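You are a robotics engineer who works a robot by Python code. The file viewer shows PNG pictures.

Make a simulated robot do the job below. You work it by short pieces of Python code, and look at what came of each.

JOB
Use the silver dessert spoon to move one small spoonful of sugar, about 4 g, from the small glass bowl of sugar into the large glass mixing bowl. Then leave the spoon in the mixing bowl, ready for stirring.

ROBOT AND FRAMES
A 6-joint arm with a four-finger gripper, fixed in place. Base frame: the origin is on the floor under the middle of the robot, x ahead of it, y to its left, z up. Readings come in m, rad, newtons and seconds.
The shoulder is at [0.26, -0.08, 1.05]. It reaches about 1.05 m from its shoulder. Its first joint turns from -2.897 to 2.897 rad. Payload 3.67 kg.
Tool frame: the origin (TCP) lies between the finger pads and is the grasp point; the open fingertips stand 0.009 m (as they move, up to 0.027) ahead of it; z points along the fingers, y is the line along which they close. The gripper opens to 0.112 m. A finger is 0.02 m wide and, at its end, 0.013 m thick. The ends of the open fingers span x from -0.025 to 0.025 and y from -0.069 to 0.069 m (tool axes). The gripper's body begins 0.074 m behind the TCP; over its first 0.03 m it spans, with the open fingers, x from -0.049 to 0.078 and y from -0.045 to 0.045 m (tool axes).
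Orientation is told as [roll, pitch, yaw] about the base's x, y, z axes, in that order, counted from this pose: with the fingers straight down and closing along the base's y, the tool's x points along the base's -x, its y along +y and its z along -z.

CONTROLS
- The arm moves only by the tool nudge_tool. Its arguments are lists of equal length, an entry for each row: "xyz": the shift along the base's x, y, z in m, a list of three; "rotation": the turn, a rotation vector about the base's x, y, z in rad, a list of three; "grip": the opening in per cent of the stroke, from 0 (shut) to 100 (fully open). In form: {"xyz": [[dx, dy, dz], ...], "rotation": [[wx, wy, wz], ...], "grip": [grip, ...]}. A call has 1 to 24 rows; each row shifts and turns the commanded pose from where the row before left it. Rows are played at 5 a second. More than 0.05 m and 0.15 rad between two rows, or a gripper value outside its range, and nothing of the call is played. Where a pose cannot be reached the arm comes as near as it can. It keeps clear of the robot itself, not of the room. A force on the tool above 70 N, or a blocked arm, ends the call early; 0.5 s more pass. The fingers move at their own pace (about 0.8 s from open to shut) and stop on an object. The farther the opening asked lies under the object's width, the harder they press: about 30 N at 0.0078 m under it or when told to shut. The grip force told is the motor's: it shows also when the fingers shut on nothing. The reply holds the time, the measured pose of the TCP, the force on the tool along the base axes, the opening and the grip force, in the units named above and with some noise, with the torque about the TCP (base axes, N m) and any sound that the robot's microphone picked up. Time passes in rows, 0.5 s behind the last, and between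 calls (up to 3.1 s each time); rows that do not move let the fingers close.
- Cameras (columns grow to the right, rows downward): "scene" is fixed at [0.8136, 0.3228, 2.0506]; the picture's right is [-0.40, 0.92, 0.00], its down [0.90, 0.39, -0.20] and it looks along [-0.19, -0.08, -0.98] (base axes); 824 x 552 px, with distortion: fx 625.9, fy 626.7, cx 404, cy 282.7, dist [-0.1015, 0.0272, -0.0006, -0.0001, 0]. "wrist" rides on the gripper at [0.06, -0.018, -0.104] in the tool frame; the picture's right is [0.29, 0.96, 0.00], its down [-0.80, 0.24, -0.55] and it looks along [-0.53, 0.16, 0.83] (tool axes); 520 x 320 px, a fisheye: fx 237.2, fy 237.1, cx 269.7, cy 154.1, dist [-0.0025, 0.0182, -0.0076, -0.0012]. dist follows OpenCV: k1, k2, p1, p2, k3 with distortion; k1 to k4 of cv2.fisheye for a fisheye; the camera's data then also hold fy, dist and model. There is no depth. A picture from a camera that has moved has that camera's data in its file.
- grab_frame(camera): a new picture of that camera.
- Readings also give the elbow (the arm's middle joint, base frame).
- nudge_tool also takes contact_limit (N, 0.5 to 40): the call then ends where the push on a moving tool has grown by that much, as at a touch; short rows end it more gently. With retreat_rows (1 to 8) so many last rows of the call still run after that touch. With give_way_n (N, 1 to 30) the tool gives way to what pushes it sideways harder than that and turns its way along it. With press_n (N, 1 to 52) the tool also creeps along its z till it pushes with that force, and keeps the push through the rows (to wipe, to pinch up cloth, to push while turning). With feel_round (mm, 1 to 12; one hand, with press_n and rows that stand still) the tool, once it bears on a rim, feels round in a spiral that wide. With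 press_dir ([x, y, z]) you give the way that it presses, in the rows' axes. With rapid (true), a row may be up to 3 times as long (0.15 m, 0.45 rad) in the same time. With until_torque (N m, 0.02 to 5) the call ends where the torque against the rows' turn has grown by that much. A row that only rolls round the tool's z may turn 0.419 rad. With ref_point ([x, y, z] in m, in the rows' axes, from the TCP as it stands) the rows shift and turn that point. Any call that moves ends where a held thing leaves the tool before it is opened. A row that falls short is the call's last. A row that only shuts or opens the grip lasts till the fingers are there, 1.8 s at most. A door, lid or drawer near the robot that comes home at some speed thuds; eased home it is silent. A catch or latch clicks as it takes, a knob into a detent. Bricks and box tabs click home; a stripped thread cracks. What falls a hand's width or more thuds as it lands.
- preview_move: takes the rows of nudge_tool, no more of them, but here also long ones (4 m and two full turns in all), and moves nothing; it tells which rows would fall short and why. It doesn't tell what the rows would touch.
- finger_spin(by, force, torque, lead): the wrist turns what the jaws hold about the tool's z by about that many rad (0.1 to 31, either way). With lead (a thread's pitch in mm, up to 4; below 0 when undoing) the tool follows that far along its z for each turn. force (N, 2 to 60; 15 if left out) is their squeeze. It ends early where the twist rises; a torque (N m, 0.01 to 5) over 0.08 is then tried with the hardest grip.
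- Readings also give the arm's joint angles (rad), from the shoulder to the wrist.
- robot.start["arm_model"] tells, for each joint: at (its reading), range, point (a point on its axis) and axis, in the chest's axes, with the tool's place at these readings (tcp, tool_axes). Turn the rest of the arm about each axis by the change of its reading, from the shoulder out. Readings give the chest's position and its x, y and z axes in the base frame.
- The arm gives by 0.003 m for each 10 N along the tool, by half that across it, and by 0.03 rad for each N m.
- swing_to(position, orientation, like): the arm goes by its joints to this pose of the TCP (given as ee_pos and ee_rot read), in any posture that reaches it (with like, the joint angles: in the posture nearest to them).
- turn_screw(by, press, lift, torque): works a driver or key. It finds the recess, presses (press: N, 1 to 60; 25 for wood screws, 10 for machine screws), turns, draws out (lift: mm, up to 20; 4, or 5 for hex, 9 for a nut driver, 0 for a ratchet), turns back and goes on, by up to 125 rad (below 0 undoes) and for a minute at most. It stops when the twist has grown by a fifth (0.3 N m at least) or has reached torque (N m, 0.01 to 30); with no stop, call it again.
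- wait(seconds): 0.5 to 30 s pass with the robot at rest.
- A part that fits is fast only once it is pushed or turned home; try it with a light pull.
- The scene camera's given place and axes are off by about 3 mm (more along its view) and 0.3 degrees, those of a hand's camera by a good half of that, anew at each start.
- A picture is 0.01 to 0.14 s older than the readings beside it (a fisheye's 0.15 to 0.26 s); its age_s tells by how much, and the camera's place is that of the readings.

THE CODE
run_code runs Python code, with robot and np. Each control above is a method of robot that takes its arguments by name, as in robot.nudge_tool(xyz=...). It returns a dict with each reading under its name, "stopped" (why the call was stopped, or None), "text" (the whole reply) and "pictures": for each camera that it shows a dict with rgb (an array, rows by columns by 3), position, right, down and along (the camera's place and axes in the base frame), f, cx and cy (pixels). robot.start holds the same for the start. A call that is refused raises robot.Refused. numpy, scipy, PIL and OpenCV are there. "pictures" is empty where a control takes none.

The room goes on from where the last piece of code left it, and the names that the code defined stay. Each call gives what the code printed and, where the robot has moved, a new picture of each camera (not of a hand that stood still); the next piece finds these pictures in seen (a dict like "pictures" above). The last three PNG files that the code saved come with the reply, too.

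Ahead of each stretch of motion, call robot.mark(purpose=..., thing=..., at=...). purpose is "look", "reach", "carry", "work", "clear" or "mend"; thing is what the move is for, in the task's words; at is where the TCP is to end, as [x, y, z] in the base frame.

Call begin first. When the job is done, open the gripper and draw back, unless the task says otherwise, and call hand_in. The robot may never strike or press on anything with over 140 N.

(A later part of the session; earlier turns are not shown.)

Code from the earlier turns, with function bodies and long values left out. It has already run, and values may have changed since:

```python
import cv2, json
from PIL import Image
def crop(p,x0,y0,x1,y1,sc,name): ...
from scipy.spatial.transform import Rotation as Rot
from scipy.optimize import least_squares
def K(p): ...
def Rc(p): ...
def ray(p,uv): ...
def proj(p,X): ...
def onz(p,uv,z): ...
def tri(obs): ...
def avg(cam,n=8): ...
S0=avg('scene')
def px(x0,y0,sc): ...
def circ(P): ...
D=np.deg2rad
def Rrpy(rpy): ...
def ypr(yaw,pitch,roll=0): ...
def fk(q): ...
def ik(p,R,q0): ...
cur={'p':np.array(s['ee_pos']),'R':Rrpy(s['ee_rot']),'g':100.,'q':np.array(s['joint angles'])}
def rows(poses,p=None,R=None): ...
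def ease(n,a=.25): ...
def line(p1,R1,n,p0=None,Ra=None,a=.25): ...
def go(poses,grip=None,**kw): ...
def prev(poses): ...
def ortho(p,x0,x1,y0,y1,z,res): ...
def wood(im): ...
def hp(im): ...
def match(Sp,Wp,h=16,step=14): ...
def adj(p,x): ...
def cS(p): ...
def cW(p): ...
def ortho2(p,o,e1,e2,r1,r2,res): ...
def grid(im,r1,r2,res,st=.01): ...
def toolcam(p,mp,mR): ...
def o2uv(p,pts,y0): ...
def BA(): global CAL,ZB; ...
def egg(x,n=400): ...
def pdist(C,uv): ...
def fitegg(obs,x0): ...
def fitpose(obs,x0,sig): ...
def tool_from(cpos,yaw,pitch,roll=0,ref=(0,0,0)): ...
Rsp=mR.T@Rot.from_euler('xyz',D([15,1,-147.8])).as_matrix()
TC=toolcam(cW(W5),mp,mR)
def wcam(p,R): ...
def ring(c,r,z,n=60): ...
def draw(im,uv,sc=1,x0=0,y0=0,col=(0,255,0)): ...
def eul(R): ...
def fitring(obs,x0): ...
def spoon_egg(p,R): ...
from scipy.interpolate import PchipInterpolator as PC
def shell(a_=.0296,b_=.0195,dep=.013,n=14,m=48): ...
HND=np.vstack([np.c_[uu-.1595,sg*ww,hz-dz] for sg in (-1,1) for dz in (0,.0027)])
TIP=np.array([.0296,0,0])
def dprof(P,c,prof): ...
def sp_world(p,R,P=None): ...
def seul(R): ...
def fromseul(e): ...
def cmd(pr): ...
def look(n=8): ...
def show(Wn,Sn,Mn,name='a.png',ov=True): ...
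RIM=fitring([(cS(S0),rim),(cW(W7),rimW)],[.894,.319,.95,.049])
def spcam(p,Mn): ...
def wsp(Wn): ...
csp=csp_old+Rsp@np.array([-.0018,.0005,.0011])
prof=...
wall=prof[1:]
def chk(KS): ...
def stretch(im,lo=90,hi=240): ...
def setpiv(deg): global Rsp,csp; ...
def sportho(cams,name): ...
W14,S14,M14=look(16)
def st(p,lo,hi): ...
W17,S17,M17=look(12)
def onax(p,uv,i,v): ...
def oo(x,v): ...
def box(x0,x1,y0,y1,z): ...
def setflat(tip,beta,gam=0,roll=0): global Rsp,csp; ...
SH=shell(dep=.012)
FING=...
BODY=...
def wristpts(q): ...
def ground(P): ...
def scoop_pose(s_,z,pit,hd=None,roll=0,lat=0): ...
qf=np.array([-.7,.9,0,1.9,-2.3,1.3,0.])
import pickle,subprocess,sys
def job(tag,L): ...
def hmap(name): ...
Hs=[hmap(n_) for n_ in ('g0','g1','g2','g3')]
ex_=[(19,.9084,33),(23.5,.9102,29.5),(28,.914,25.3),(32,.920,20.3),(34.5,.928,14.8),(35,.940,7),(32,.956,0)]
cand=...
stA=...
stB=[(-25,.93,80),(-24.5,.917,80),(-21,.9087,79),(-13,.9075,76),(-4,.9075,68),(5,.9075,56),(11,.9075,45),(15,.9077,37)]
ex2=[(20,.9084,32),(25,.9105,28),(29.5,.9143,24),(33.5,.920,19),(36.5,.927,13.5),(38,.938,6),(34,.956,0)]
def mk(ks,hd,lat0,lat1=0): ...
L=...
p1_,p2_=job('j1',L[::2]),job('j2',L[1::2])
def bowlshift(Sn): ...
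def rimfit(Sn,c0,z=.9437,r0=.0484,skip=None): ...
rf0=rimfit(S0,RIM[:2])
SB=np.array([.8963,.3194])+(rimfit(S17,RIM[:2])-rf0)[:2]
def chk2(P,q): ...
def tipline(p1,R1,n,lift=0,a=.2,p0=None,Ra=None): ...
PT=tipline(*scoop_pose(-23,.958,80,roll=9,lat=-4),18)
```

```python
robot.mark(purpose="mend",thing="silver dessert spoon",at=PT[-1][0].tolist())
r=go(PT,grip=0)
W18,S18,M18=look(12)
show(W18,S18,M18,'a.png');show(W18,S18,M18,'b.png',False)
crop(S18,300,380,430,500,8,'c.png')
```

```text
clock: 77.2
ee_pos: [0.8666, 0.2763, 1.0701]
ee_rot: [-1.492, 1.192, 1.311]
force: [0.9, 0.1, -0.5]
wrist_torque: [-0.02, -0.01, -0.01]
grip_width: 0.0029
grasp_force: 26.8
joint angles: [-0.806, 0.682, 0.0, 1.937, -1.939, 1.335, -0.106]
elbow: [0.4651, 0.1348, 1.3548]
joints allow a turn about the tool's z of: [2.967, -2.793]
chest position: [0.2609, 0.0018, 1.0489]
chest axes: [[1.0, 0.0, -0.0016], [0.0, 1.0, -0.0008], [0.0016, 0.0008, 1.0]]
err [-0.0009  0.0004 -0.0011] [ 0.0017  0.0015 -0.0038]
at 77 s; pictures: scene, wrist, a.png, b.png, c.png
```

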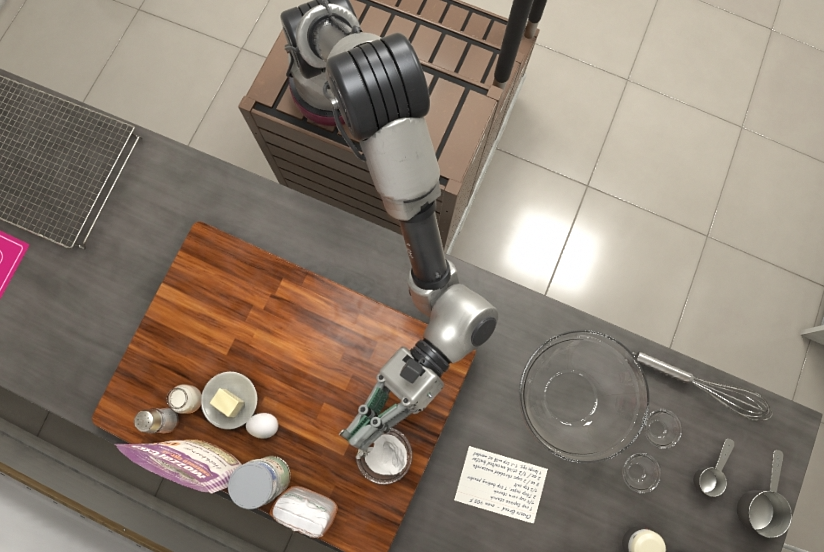

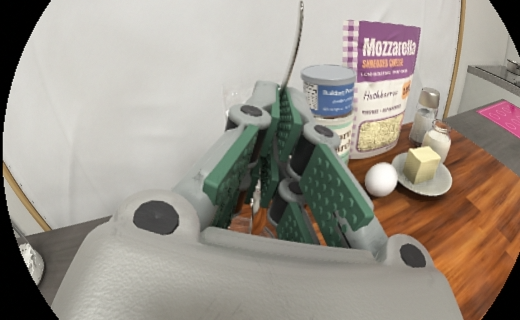

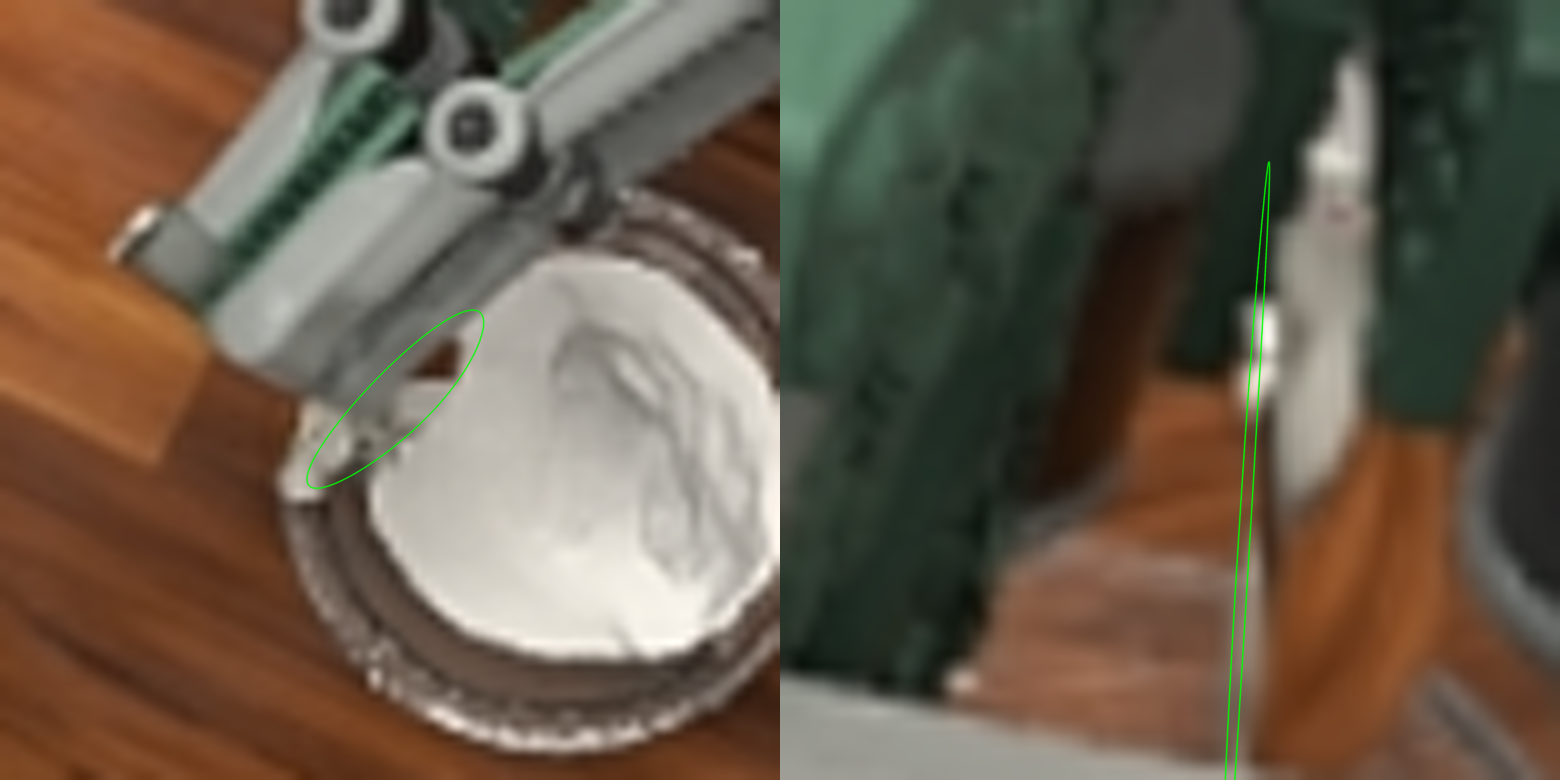

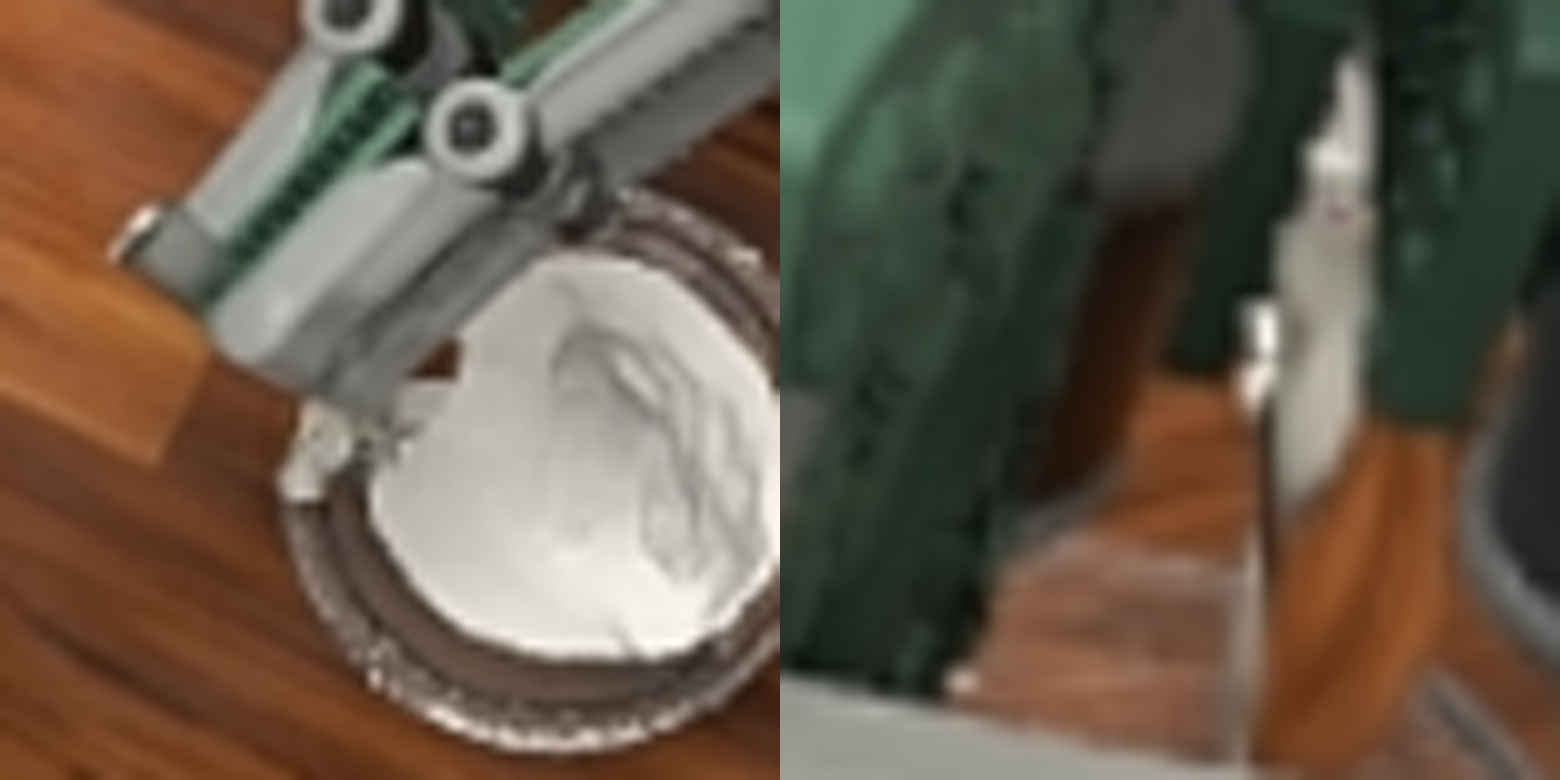

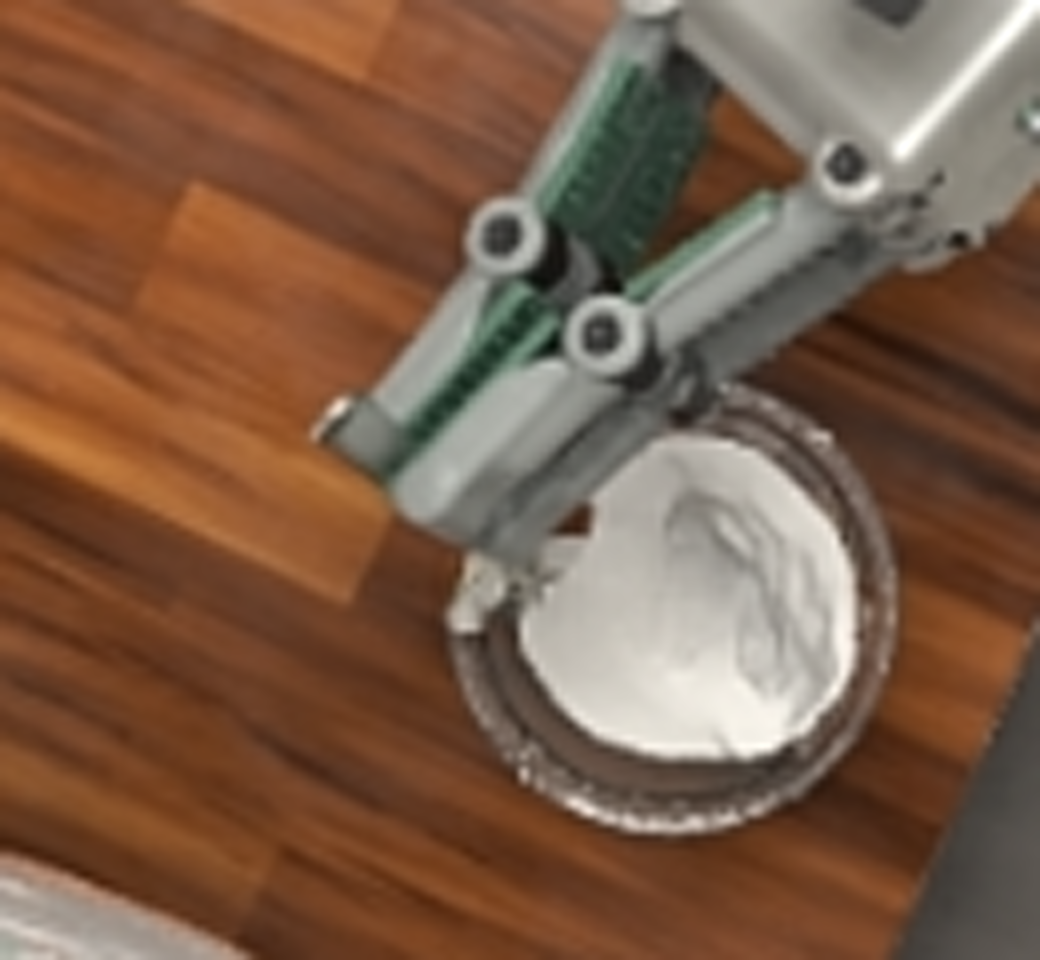

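```python
setflat((-.1145,.0168,.0275),12.3,gam=-1.8)
def ovl(Sn,Mn,x0,y0,w_,sc):
    im=cv2.resize(Sn['rgb'][y0:y0+w_,x0:x0+w_],None,fx=sc,fy=sc,interpolation=cv2.INTER_CUBIC);p=cS(Sn)
    draw(im,proj(p,spoon_egg(*Mn)),sc,x0,y0)
    for H_ in (HND[:50],HND[100:150]): draw(im,proj(p,sp_world(*Mn,H_)),sc,x0,y0,(255,0,0))
    draw(im,proj(p,box(-.025,.025,-.0145,.0145,.026)@Mn[1].T+Mn[0]),sc,x0,y0,(0,0,255));draw(im,proj(p,ring(SB,.0484,.9437)),sc,x0,y0,(255,255,0))
    return im
Image.fromarray(np.hstack([ovl(S17,M17,350,410,76,10),ovl(S18,M18,337,410,76,10)])).save('a.png')
def ovw(Wn,sc=5):
    im=cv2.resize(Wn['rgb'][0:245,225:325],None,fx=sc,fy=sc,interpolation=cv2.INTER_CUBIC);Z=(np.zeros(3),np.eye(3))
    draw(im,proj(TC,spoon_egg(*Z)),sc,225,0)
    for H_ in (HND[:50],HND[150:]): draw(im,proj(TC,sp_world(*Z,H_)),sc,225,0,(255,0,0))
    return im
Image.fromarray(np.hstack([ovw(W17),ovw(W18)])).save('b.png')
```

```text
at 77 s; pictures: a.png, b.png
```

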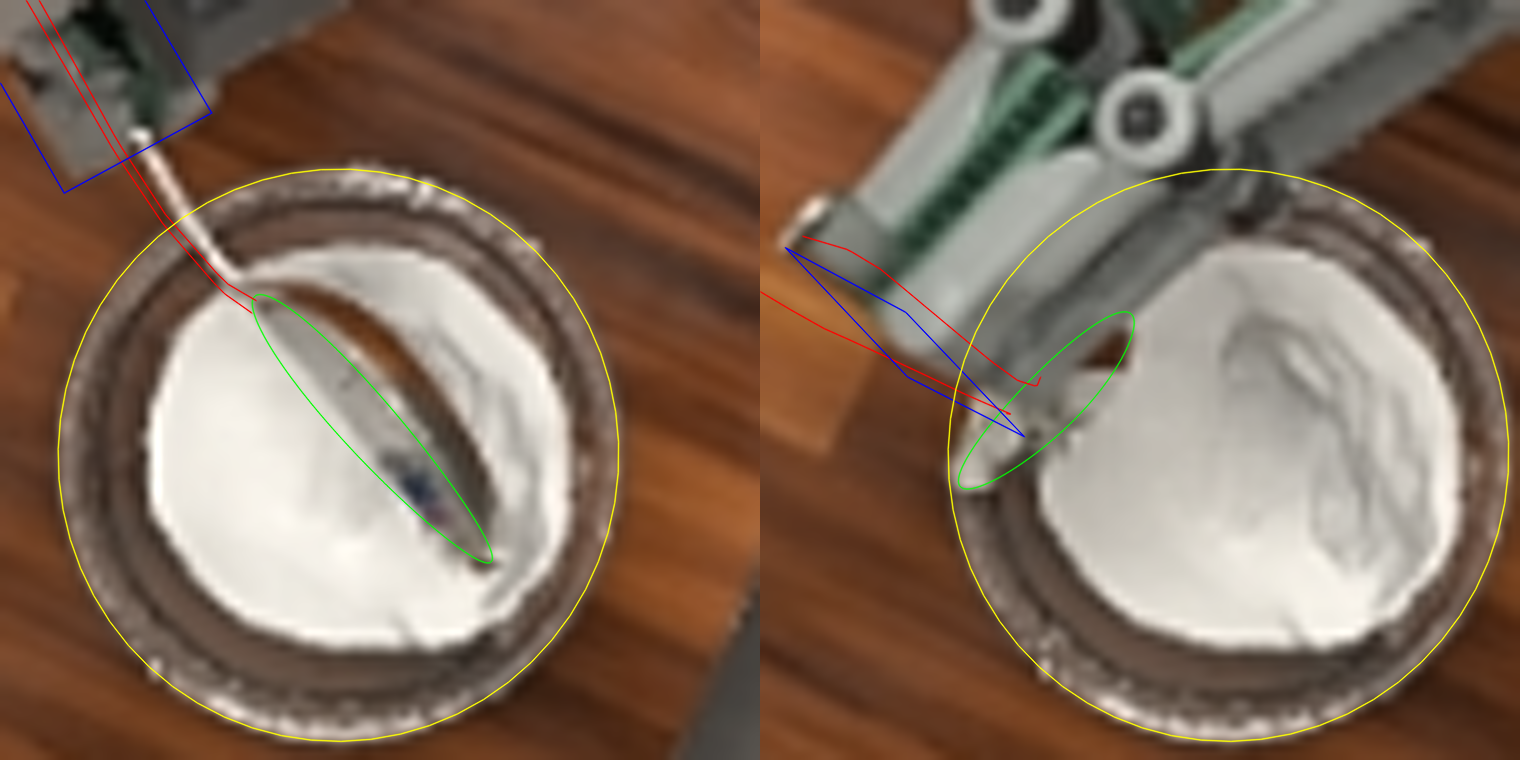

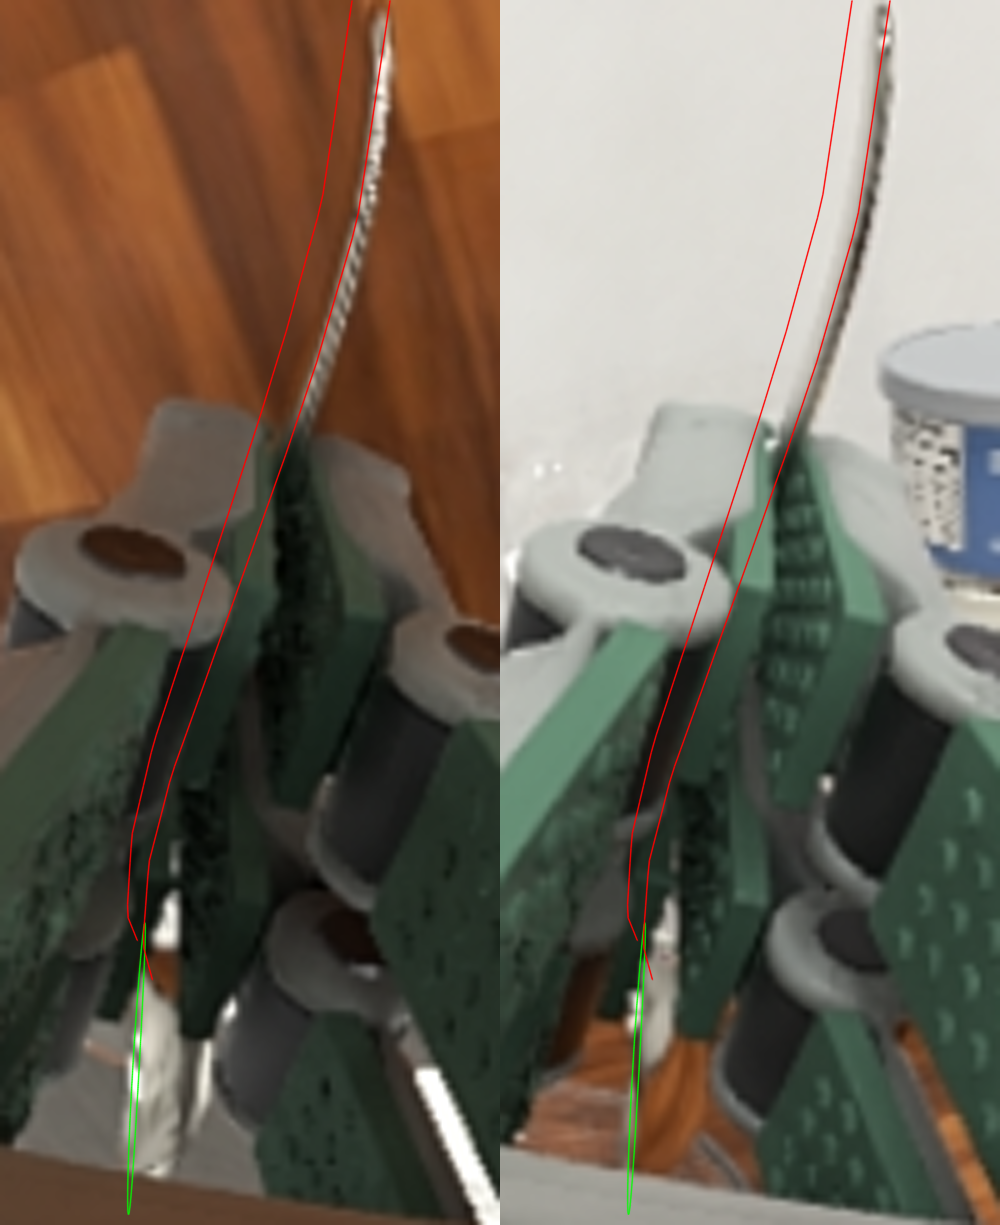

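```python
HND0=HND.copy();HND=HND0+[.002,0,-.0012]
setflat((-.1145,.0172,.0293),12.0,gam=-4.3,roll=7.5)
Image.fromarray(np.hstack([ovl(S17,M17,350,410,76,10),ovl(S18,M18,337,410,76,10)])).save('a.png')
Image.fromarray(np.hstack([ovw(W17),ovw(W18)])).save('b.png')
print(sp_world(*M18,TIP[None]),seul(M18[1]),seul(cur['R']))
def stroke(hd,lats,rolls):
    ks=[(-23,.93,80),(-22.5,.917,80),(-19.5,.9088,76),(-14,.9075,67),(-6.5,.9075,57),(1,.9075,47.5),(8,.9075,41.5),(14,.9077,37),(20,.9084,33),(25,.9105,29.5),(29.5,.9143,25.5),(33.3,.920,21),(36,.928,16),(37,.942,10),(34,.962,3)]
    return [(i,(*k,hd,np.interp(i,[0,5,9,12,14],rolls),np.interp(i,[0,3,6,10,14],lats))) for i,k in enumerate(ks)]
C_={'p':stroke(80,[-2,-3,-4,-3,0],[15,15,15,16,14]),'q':stroke(88,[2,0,-4,-7,-3],[15,15,15,16,14]),'r':stroke(72,[0,-1,-3,-4,0],[15,15,15,16,14]),'t':stroke(80,[-3,-5,-6,0,0],[10,10,14,16,14])}
chk2([scoop_pose(*k[1]) for k in C_['p']],qf)
L=[(n_,'g3',K_,len(K_)*.22) for n_,K_ in C_.items()]
p1_,p2_=job('j1',L[::2]),job('j2',L[1::2]);p1_.wait(100);p2_.wait(20);print(open('j1.out').read(),open('j2.out').read())
```

```text
[[0.8998 0.2926 0.9565]] [-6.1356 80.0741 55.8941] [-6.857  80.1053 55.4008]
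[-0.78  0.69  0.    1.97 -1.99  1.26 -0.06] 0.0 shell 7.4 hnd 41.2 fing 70 body 96 wrist 84 mix 90 xmax 0.910 low 0.9300
[-0.78  0.71  0.    1.97 -2.    1.26 -0.03] 0.0 shell 3.9 hnd 28.6 fing 57 body 83 wrist 73 mix 90 xmax 0.911 low 0.9170
[-0.77  0.72  0.    1.98 -2.02  1.26  0.06] 0.0 shell 1.9 hnd 19.6 fing 47 body 74 wrist 66 mix 97 xmax 0.911 low 0.9088
[-0.75  0.71  0.    2.02 -2.06  1.25  0.25] 0.0 shell 2.0 hnd 14.2 fing 41 body 67 wrist 65 mix 113 xmax 0.912 low 0.9075
[-0.73  0.71  0.    2.06 -2.11  1.24  0.46] 0.0 shell 2.7 hnd 9.0 fing 35 body 55 wrist 61 mix 129 xmax 0.913 low 0.9074
[-0.71  0.72  0.    2.08 -2.16  1.24  0.67] 0.0 shell 3.1 hnd 4.6 fing 28 body 42 wrist 54 mix 143 xmax 0.914 low 0.9073
[-0.7   0.73  0.    2.09 -2.19  1.24  0.8 ] 0.0 shell 5.0 hnd 4.9 fing 23 body 33 wrist 47 mix 148 xmax 0.915 low 0.9070
[-0.69  0.74  0.    2.09 -2.2   1.24  0.89] 0.0 shell 5.1 hnd 3.8 fing 18 body 27 wrist 42 mix 150 xmax 0.916 low 0.9068
[-0.69  0.75  0.    2.09 -2.22  1.25  0.97] 0.0 shell 2.6 hnd 2.9 fing 15 body 22 wrist 37 mix 151 xmax 0.916 low 0.9070
[-0.69  0.76  0.    2.09 -2.23  1.25  1.04] 0.0 shell 1.7 hnd 2.5 fing 11 body 19 wrist 34 mix 152 xmax 0.917 low 0.9084
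[-0.69  0.77  0.    2.09 -2.24  1.25  1.12] 0.0 shell 1.3 hnd 2.1 fing 9 body 17 wrist 32 mix 153 xmax 0.917 low 0.9114
[-0.69  0.77  0.    2.09 -2.25  1.24  1.2 ] 0.0 shell 1.8 hnd 2.5 fing 7 body 16 wrist 31 mix 155 xmax 0.917 low 0.9160
[-0.68  0.77  0.    2.1  -2.27  1.24  1.3 ] 0.0 shell 2.9 hnd 3.6 fing 5 body 17 wrist 31 mix 158 xmax 0.917 low 0.9225
[-0.67  0.77  0.    2.11 -2.3   1.26  1.42] 0.0 shell 6.8 hnd 9.1 fing 4 body 18 wrist 29 mix 164 xmax 0.916 low 0.9343
[-0.66  0.76  0.    2.13 -2.34  1.29  1.56] 0.0 shell 20.1 hnd 19.0 fing 9 body 18 wrist 30 mix 172 xmax 0.915 low 0.9512
p 4.78
r 4.68
 q 5.03
t 4.62
at 77 s; pictures: a.png, b.png
```

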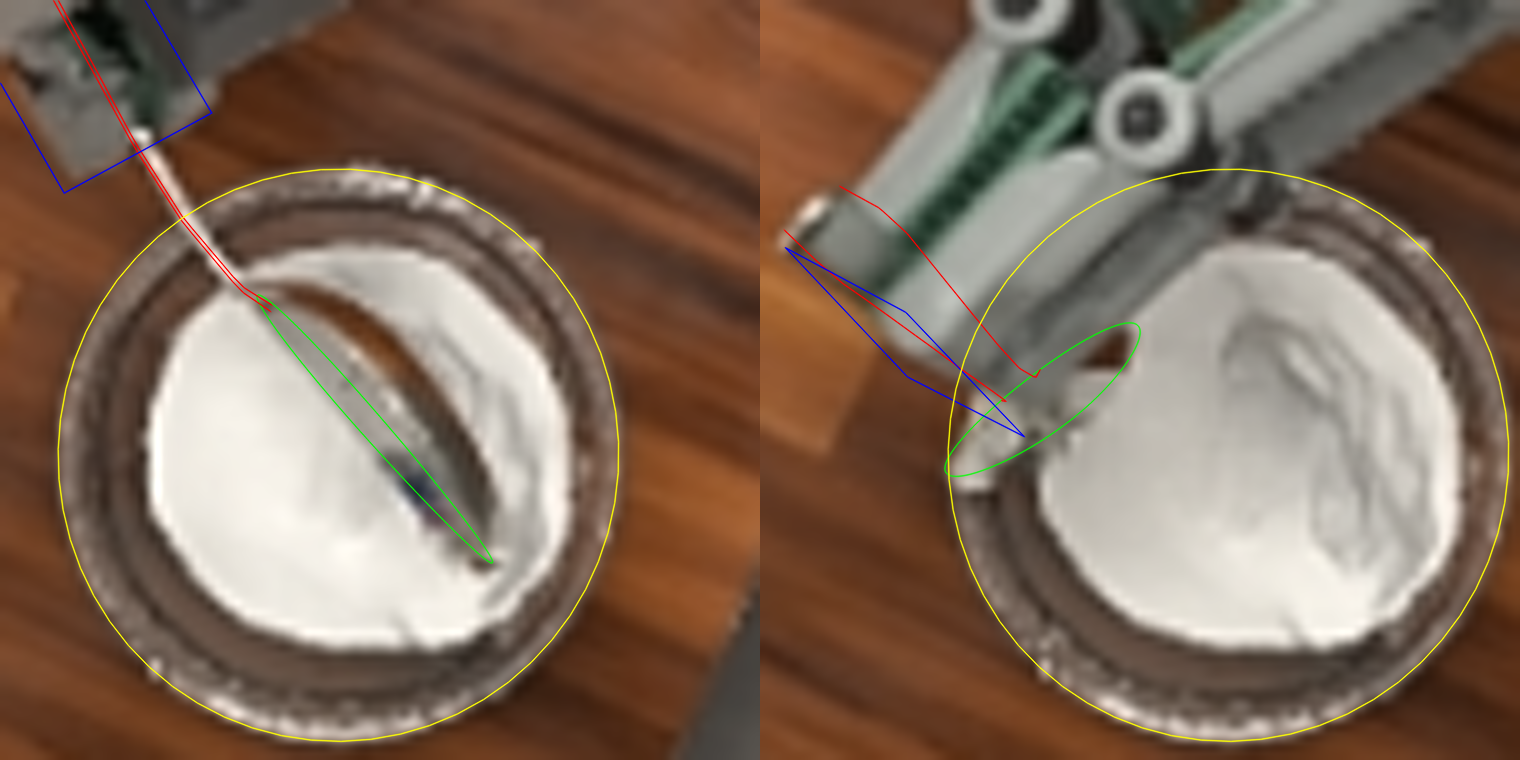

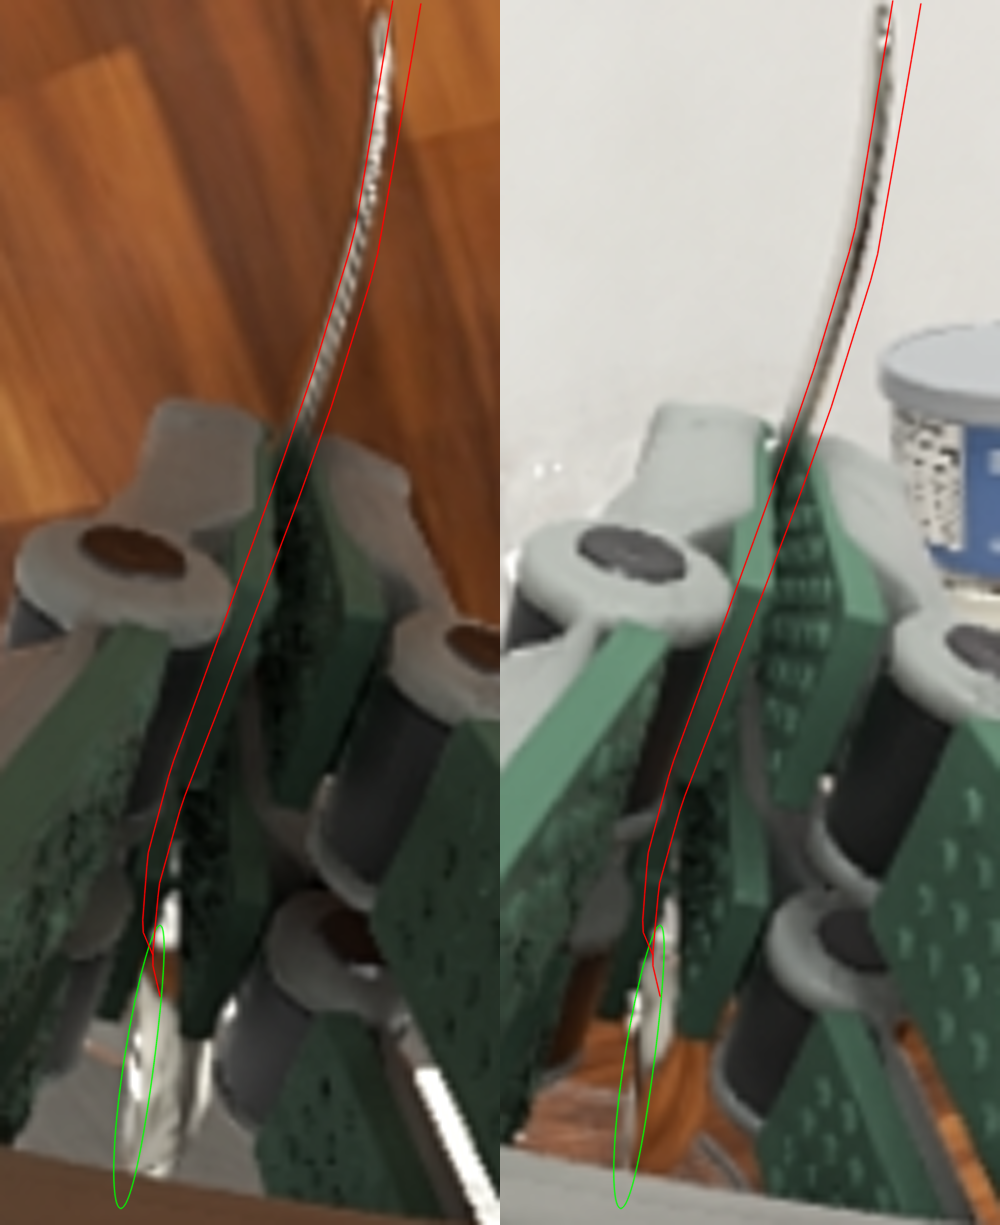

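```python
setflat((-.115,.0172,.0283),12.6,gam=-3.8,roll=5.5)
SB=np.array([.8958,.3192])
OFF=np.array([-.0009,.0002,-.0009])
KT=[(0,(-25,.957,80,5,5)),(2,(-23.5,.936,80,11,2)),(4,(-22.3,.918,80,14,1)),(6,(-19.3,.9092,76,14,0)),(8,(-14,.9078,67,14,-1)),(10,(-6.5,.9077,57,14,-2)),(12,(1,.9078,47.5,14,-3)),(14,(8,.9079,41.5,14,-4)),(16,(14,.908,37,14,-4.5)),(18,(19.5,.9086,33.4,14,-5)),(20,(24.3,.9107,30,14,-5.3)),(22,(28.8,.9145,26.2,14,-5.3)),(24,(32.6,.9202,21.7,14,-4.5)),(26,(35,.928,17,14,-3.5)),(28,(35,.943,11,13,-2.5)),(30,(32,.964,3,12,-1)),(33,(30,.995,-3,8,0))]
SC=PC([k[0] for k in KT],np.array([k[1] for k in KT]))
def spz(t): s_,z,pit,ro,lat=SC(t);return scoop_pose(s_,z,pit,np.interp(t,[0,4],[72,85]),ro,lat)
PF=[spz(t) for t in range(1,34)];chk2(PF[1::2],cur['q'])
P=[cmd(k) for k in PF[:14]];xyz,rot=rows(P);print(np.round(xyz,4)[:3],np.linalg.norm(rot,axis=1).max())
robot.mark(purpose="work",thing="sugar in the small glass bowl",at=PF[-1][0].tolist())
r=go(P,grip=0)
W19,S19,M19=look(12)
show(W19,S19,M19,'a.png');show(W19,S19,M19,'b.png',False);print(sp_world(*M19,TIP[None]),seul(M19[1]))
```

```text
[-0.79  0.68  0.    1.98 -2.    1.27 -0.04] 0.0 shell 10.0 hnd 47.2 fing 76 body 101 wrist 88 mix 93 xmax 0.906 low 0.9360
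[-0.75  0.69  0.    2.01 -2.1   1.24  0.02] 0.0 shell 4.9 hnd 29.8 fing 58 body 84 wrist 75 mix 109 xmax 0.911 low 0.9180
[-0.74  0.7   0.    2.02 -2.12  1.24  0.11] 0.0 shell 2.8 hnd 20.1 fing 48 body 74 wrist 68 mix 116 xmax 0.912 low 0.9092
[-0.71  0.69  0.    2.06 -2.17  1.22  0.3 ] 0.0 shell 2.6 hnd 14.6 fing 42 body 66 wrist 67 mix 133 xmax 0.913 low 0.9078
[-0.69  0.69  0.    2.08 -2.22  1.21  0.51] 0.0 shell 3.3 hnd 9.3 fing 35 body 55 wrist 63 mix 149 xmax 0.914 low 0.9076
[-0.66  0.7   0.    2.11 -2.27  1.21  0.71] 0.0 shell 3.5 hnd 4.8 fing 29 body 42 wrist 56 mix 162 xmax 0.916 low 0.9076
[-0.65  0.72  0.    2.11 -2.3   1.21  0.83] 0.0 shell 5.3 hnd 5.2 fing 23 body 34 wrist 49 mix 167 xmax 0.917 low 0.9074
[-0.65  0.73  0.    2.11 -2.32  1.21  0.92] 0.0 shell 5.0 hnd 4.0 fing 19 body 28 wrist 44 mix 170 xmax 0.918 low 0.9071
[-0.64  0.74  0.    2.11 -2.34  1.21  1.  ] 0.0 shell 2.8 hnd 3.0 fing 16 body 23 wrist 39 mix 171 xmax 0.919 low 0.9072
[-0.64  0.75  0.    2.1  -2.35  1.21  1.06] 0.0 shell 2.0 hnd 2.9 fing 13 body 20 wrist 36 mix 172 xmax 0.920 low 0.9088
[-0.64  0.75  0.    2.1  -2.37  1.21  1.14] 0.0 shell 1.5 hnd 3.2 fing 10 body 18 wrist 33 mix 173 xmax 0.920 low 0.9118
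[-0.63  0.76  0.    2.11 -2.38  1.22  1.23] 0.0 shell 2.1 hnd 3.3 fing 8 body 17 wrist 31 mix 176 xmax 0.919 low 0.9164
[-0.63  0.76  0.    2.11 -2.4   1.22  1.32] 0.0 shell 3.6 hnd 4.9 fing 6 body 18 wrist 30 mix 180 xmax 0.919 low 0.9229
[-0.62  0.76  0.    2.13 -2.44  1.24  1.44] 0.0 shell 8.9 hnd 11.5 fing 7 body 20 wrist 29 mix 187 xmax 0.918 low 0.9358
[-0.6   0.75  0.    2.14 -2.48  1.27  1.59] 0.0 shell 22.9 hnd 21.3 fing 11 body 18 wrist 29 mix 196 xmax 0.916 low 0.9533
[-0.6   0.75  0.    2.15 -2.5   1.32  1.68] 0.0 shell 39.9 hnd 35.3 fing 23 body 24 wrist 29 mix 199 xmax 0.915 low 0.9717
[[-0.0075 -0.0011 -0.0098]
 [ 0.0037 -0.0006 -0.0099]
 [ 0.0031 -0.0006 -0.0098]] 0.08811458578875446
clock: 80.3
ee_pos: [0.8706, 0.2391, 0.9824]
ee_rot: [-1.408, 0.499, 1.524]
force: [0.5, -0.3, -0.6]
wrist_torque: [0.03, 0.0, 0.0]
grip_width: 0.0029
grasp_force: 26.4
joint angles: [-0.654, 0.705, 0.0, 2.117, -2.3, 1.208, 0.829]
elbow: [0.5016, 0.1041, 1.3444]
joints allow a turn about the tool's z of: [2.094, -3.84]
chest position: [0.261, 0.0015, 1.0489]
chest axes: [[1.0, 0.0, -0.0016], [0.0, 1.0, -0.0006], [0.0016, 0.0006, 1.0]]
err [-0.0012  0.0019 -0.0002] [-0.0021 -0.      0.0026]
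[[0.9    0.3285 0.9084]] [13.9839 41.6218 85.1364]
at 90 s; pictures: scene, wrist, a.png, b.png
```

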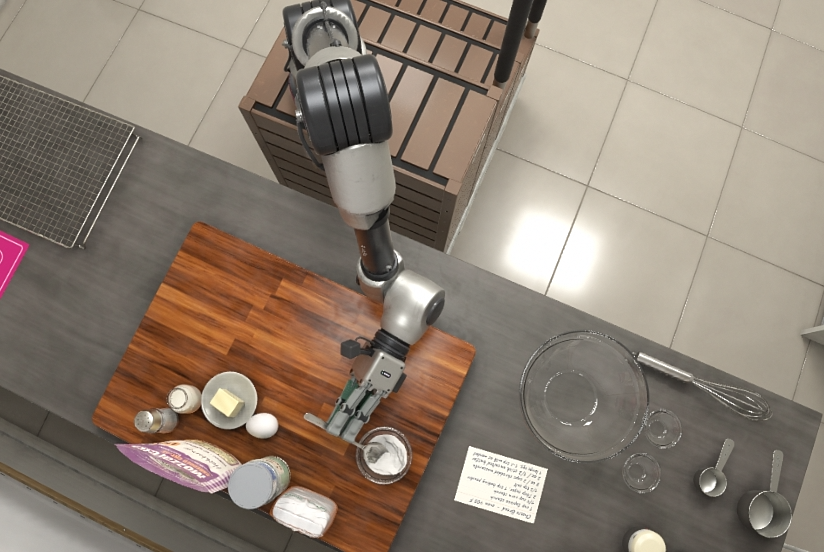

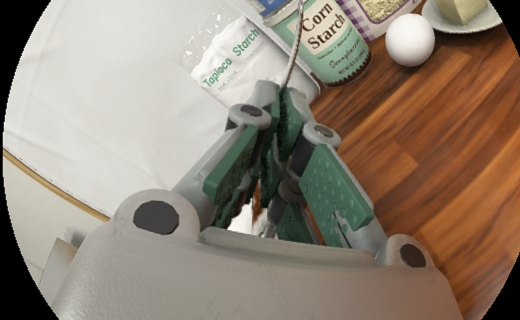

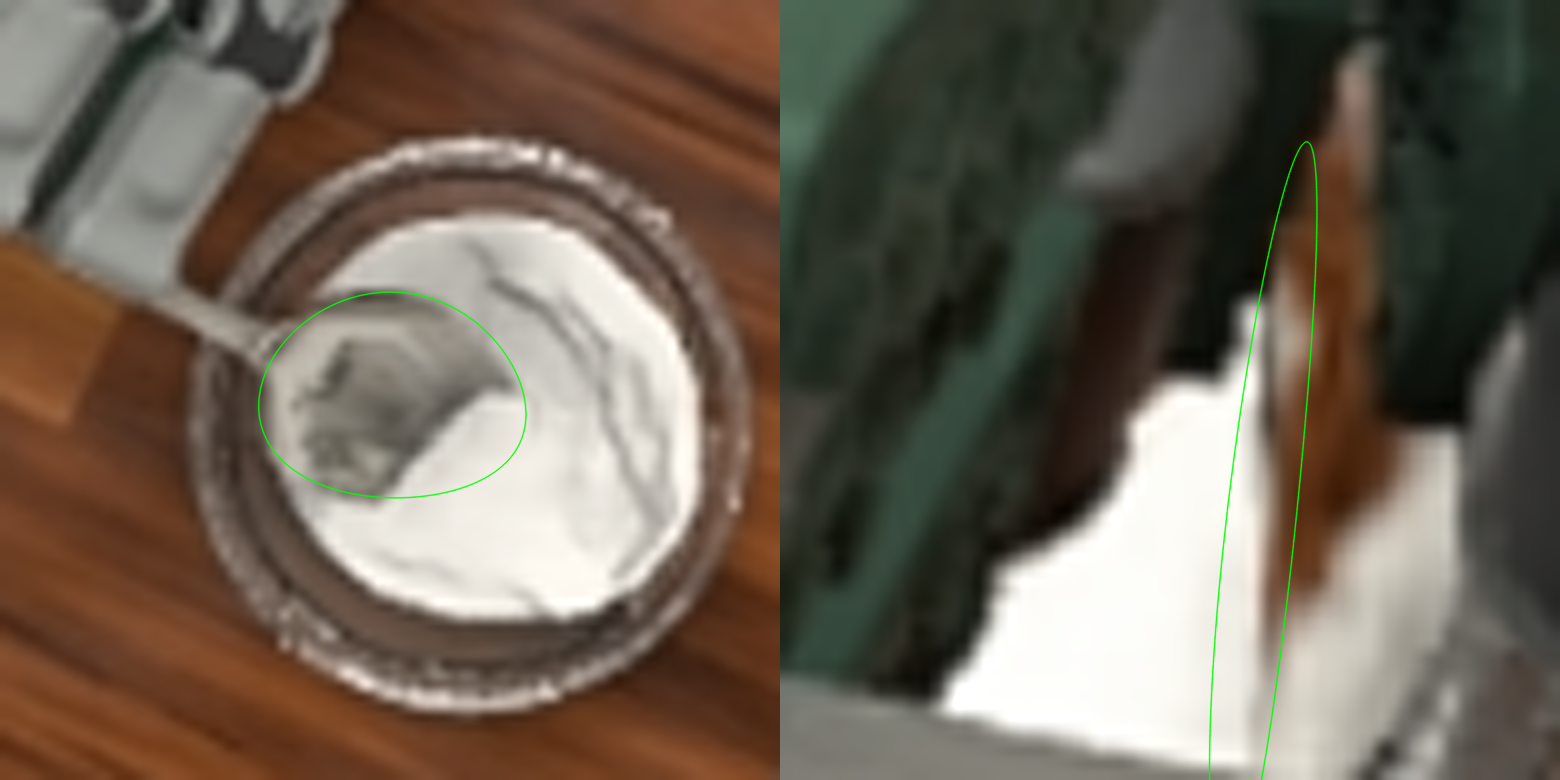

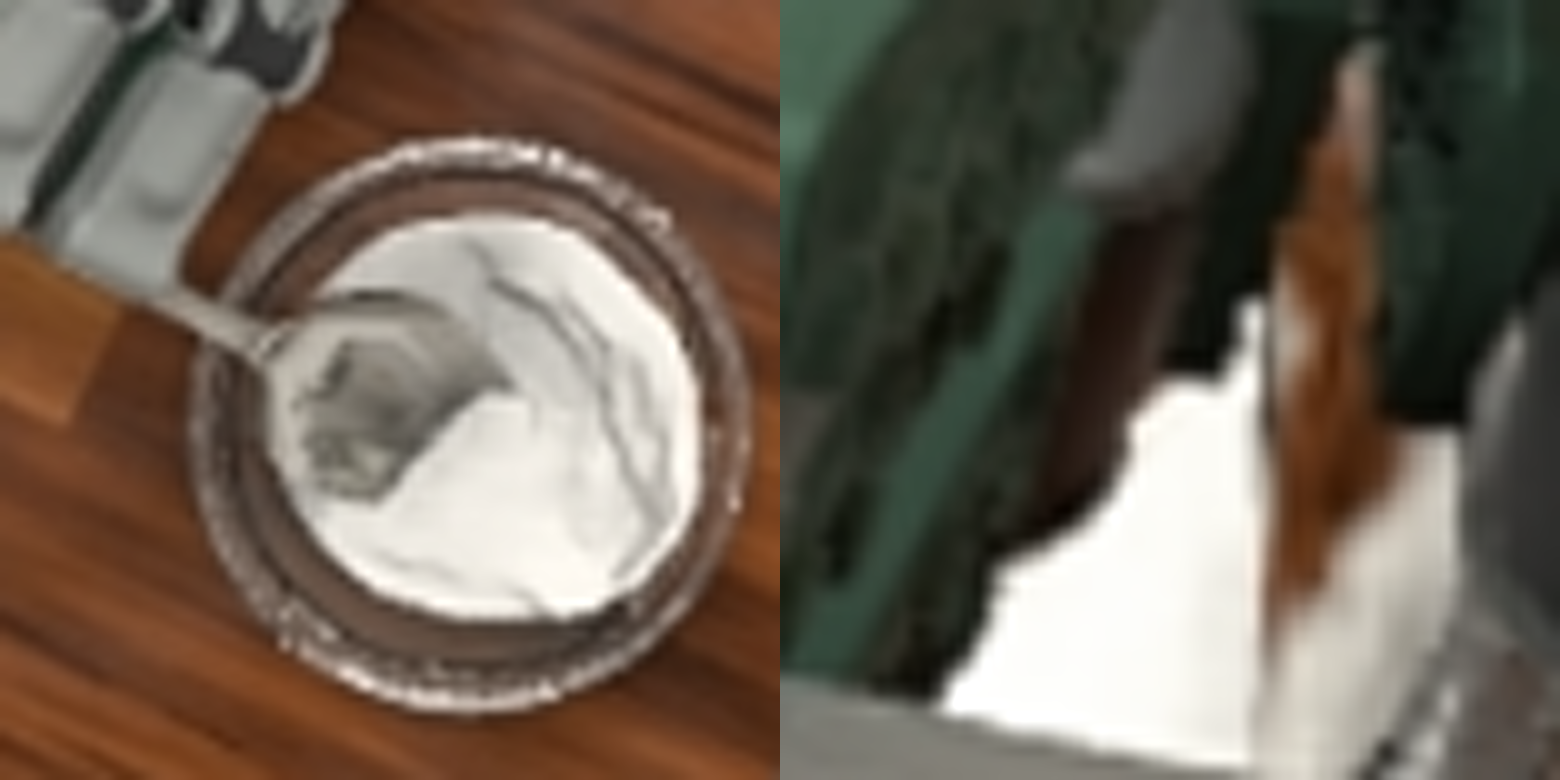

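```python
OFF=np.array([-.0011,.0017,-.0002])
KT=[(0,(9.5,.9085,41.5,14,-3.6,85)),(2,(12.5,.9076,38.5,14,-4.5,77)),(4,(16,.9077,35.8,14,-4.5,70)),(6,(20,.9084,33.2,14,-4.5,66)),(8,(24.5,.9106,30,14,-4.6,65)),(10,(29,.9144,26.2,14,-4.6,65)),(12,(32.8,.9201,21.7,14,-4,65)),(14,(35.3,.928,17,14,-3.2,65)),(16,(35.3,.943,11,13,-2.3,66)),(18,(32,.964,3,12,-1,69)),(21,(30,1.0,-4,7,0,76))]
SC=PC([k[0] for k in KT],np.array([k[1] for k in KT]))
def spz(t): s_,z,pit,ro,lat,hd=SC(t);return scoop_pose(s_,z,pit,hd,ro,lat)
PF=[spz(t) for t in range(1,22)];chk2(PF[::2],cur['q'])
P=[cmd(k) for k in PF];xyz,rot=rows(P);print(np.round(xyz,4)[:3],np.linalg.norm(rot,axis=1).max())
assert min(ground(BODY@R.T+p) for p,R in PF)>.012 and min(np.abs(dprof(sp_world(p,R,HND),SB,prof)).min() for p,R in PF)>.002 and min(np.abs(dprof(FING@R.T+p,SB,prof)).min() for p,R in PF)>.004
r=go(P,grip=0)
W20,S20,M20=look(12)
show(W20,S20,M20,'a.png');show(W20,S20,M20,'b.png',False);print(sp_world(*M20,TIP[None]),seul(M20[1]))
sportho([st(spcam(cS(S20),M20),170,255),spcam(cS(S20),M20)],'c.png');print(spcam(cS(S20),M20)['position'])
```

```text
[-0.7   0.73  0.    2.09 -2.19  1.23  0.83] 0.0 shell 6.6 hnd 5.5 fing 21 body 32 wrist 46 mix 148 xmax 0.916 low 0.9073
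[-0.77  0.77  0.    2.03 -1.98  1.28  0.83] 0.0 shell 4.6 hnd 4.0 fing 19 body 27 wrist 44 mix 113 xmax 0.915 low 0.9067
[-0.82  0.8   0.    1.98 -1.84  1.31  0.83] 0.0 shell 3.0 hnd 3.1 fing 17 body 24 wrist 40 mix 86 xmax 0.915 low 0.9067
[-0.83  0.82  0.    1.95 -1.79  1.33  0.87] 0.0 shell 2.2 hnd 2.8 fing 14 body 21 wrist 37 mix 75 xmax 0.917 low 0.9076
[-0.83  0.82  0.    1.95 -1.79  1.32  0.94] 0.0 shell 1.6 hnd 3.0 fing 11 body 19 wrist 34 mix 75 xmax 0.919 low 0.9100
[-0.83  0.83  0.    1.95 -1.81  1.32  1.02] 0.0 shell 1.5 hnd 3.0 fing 9 body 17 wrist 32 mix 77 xmax 0.920 low 0.9138
[-0.83  0.83  0.    1.96 -1.82  1.32  1.11] 0.0 shell 2.3 hnd 4.0 fing 7 body 17 wrist 31 mix 79 xmax 0.921 low 0.9192
[-0.82  0.82  0.    1.98 -1.86  1.32  1.22] 0.0 shell 5.9 hnd 7.6 fing 6 body 19 wrist 32 mix 86 xmax 0.920 low 0.9285
[-0.8   0.81  0.    2.02 -1.95  1.33  1.39] 0.0 shell 13.6 hnd 15.6 fing 8 body 18 wrist 32 mix 104 xmax 0.919 low 0.9440
[-0.76  0.79  0.    2.08 -2.08  1.35  1.55] 0.0 shell 32.3 hnd 28.6 fing 17 body 21 wrist 34 mix 130 xmax 0.916 low 0.9633
[-0.7   0.77  0.    2.11 -2.24  1.4   1.66] 0.0 shell 51.5 hnd 46.9 fing 31 body 29 wrist 30 mix 155 xmax 0.915 low 0.9858
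[[-0.0053  0.0015 -0.0032]
 [-0.005   0.0019 -0.0027]
 [-0.005   0.0026 -0.0023]] 0.07690534374162063
clock: 98.2
ee_pos: [0.8539, 0.239, 0.9837]
ee_rot: [-1.565, -0.288, 1.391]
force: [-0.1, -0.1, -0.7]
wrist_torque: [-0.04, 0.0, 0.03]
grip_width: 0.0029
grasp_force: 26.7
joint angles: [-0.702, 0.766, 0.0, 2.124, -2.246, 1.408, 1.665]
elbow: [0.5078, 0.1289, 1.3276]
joints allow a turn about the tool's z of: [1.222, -4.538]
chest position: [0.261, 0.0016, 1.0489]
chest axes: [[1.0, 0.0, -0.0016], [0.0, 1.0, -0.0007], [0.0016, 0.0007, 1.0]]
err [-0.0018  0.0006 -0.0002] [-0.003  -0.001   0.0008]
[[0.9022 0.3473 0.9997]] [ 6.8996 -3.8457 76.0545]
[0.0561 0.2048 1.037 ]
at 98 s; pictures: scene, wrist, a.png, b.png, c.png
```

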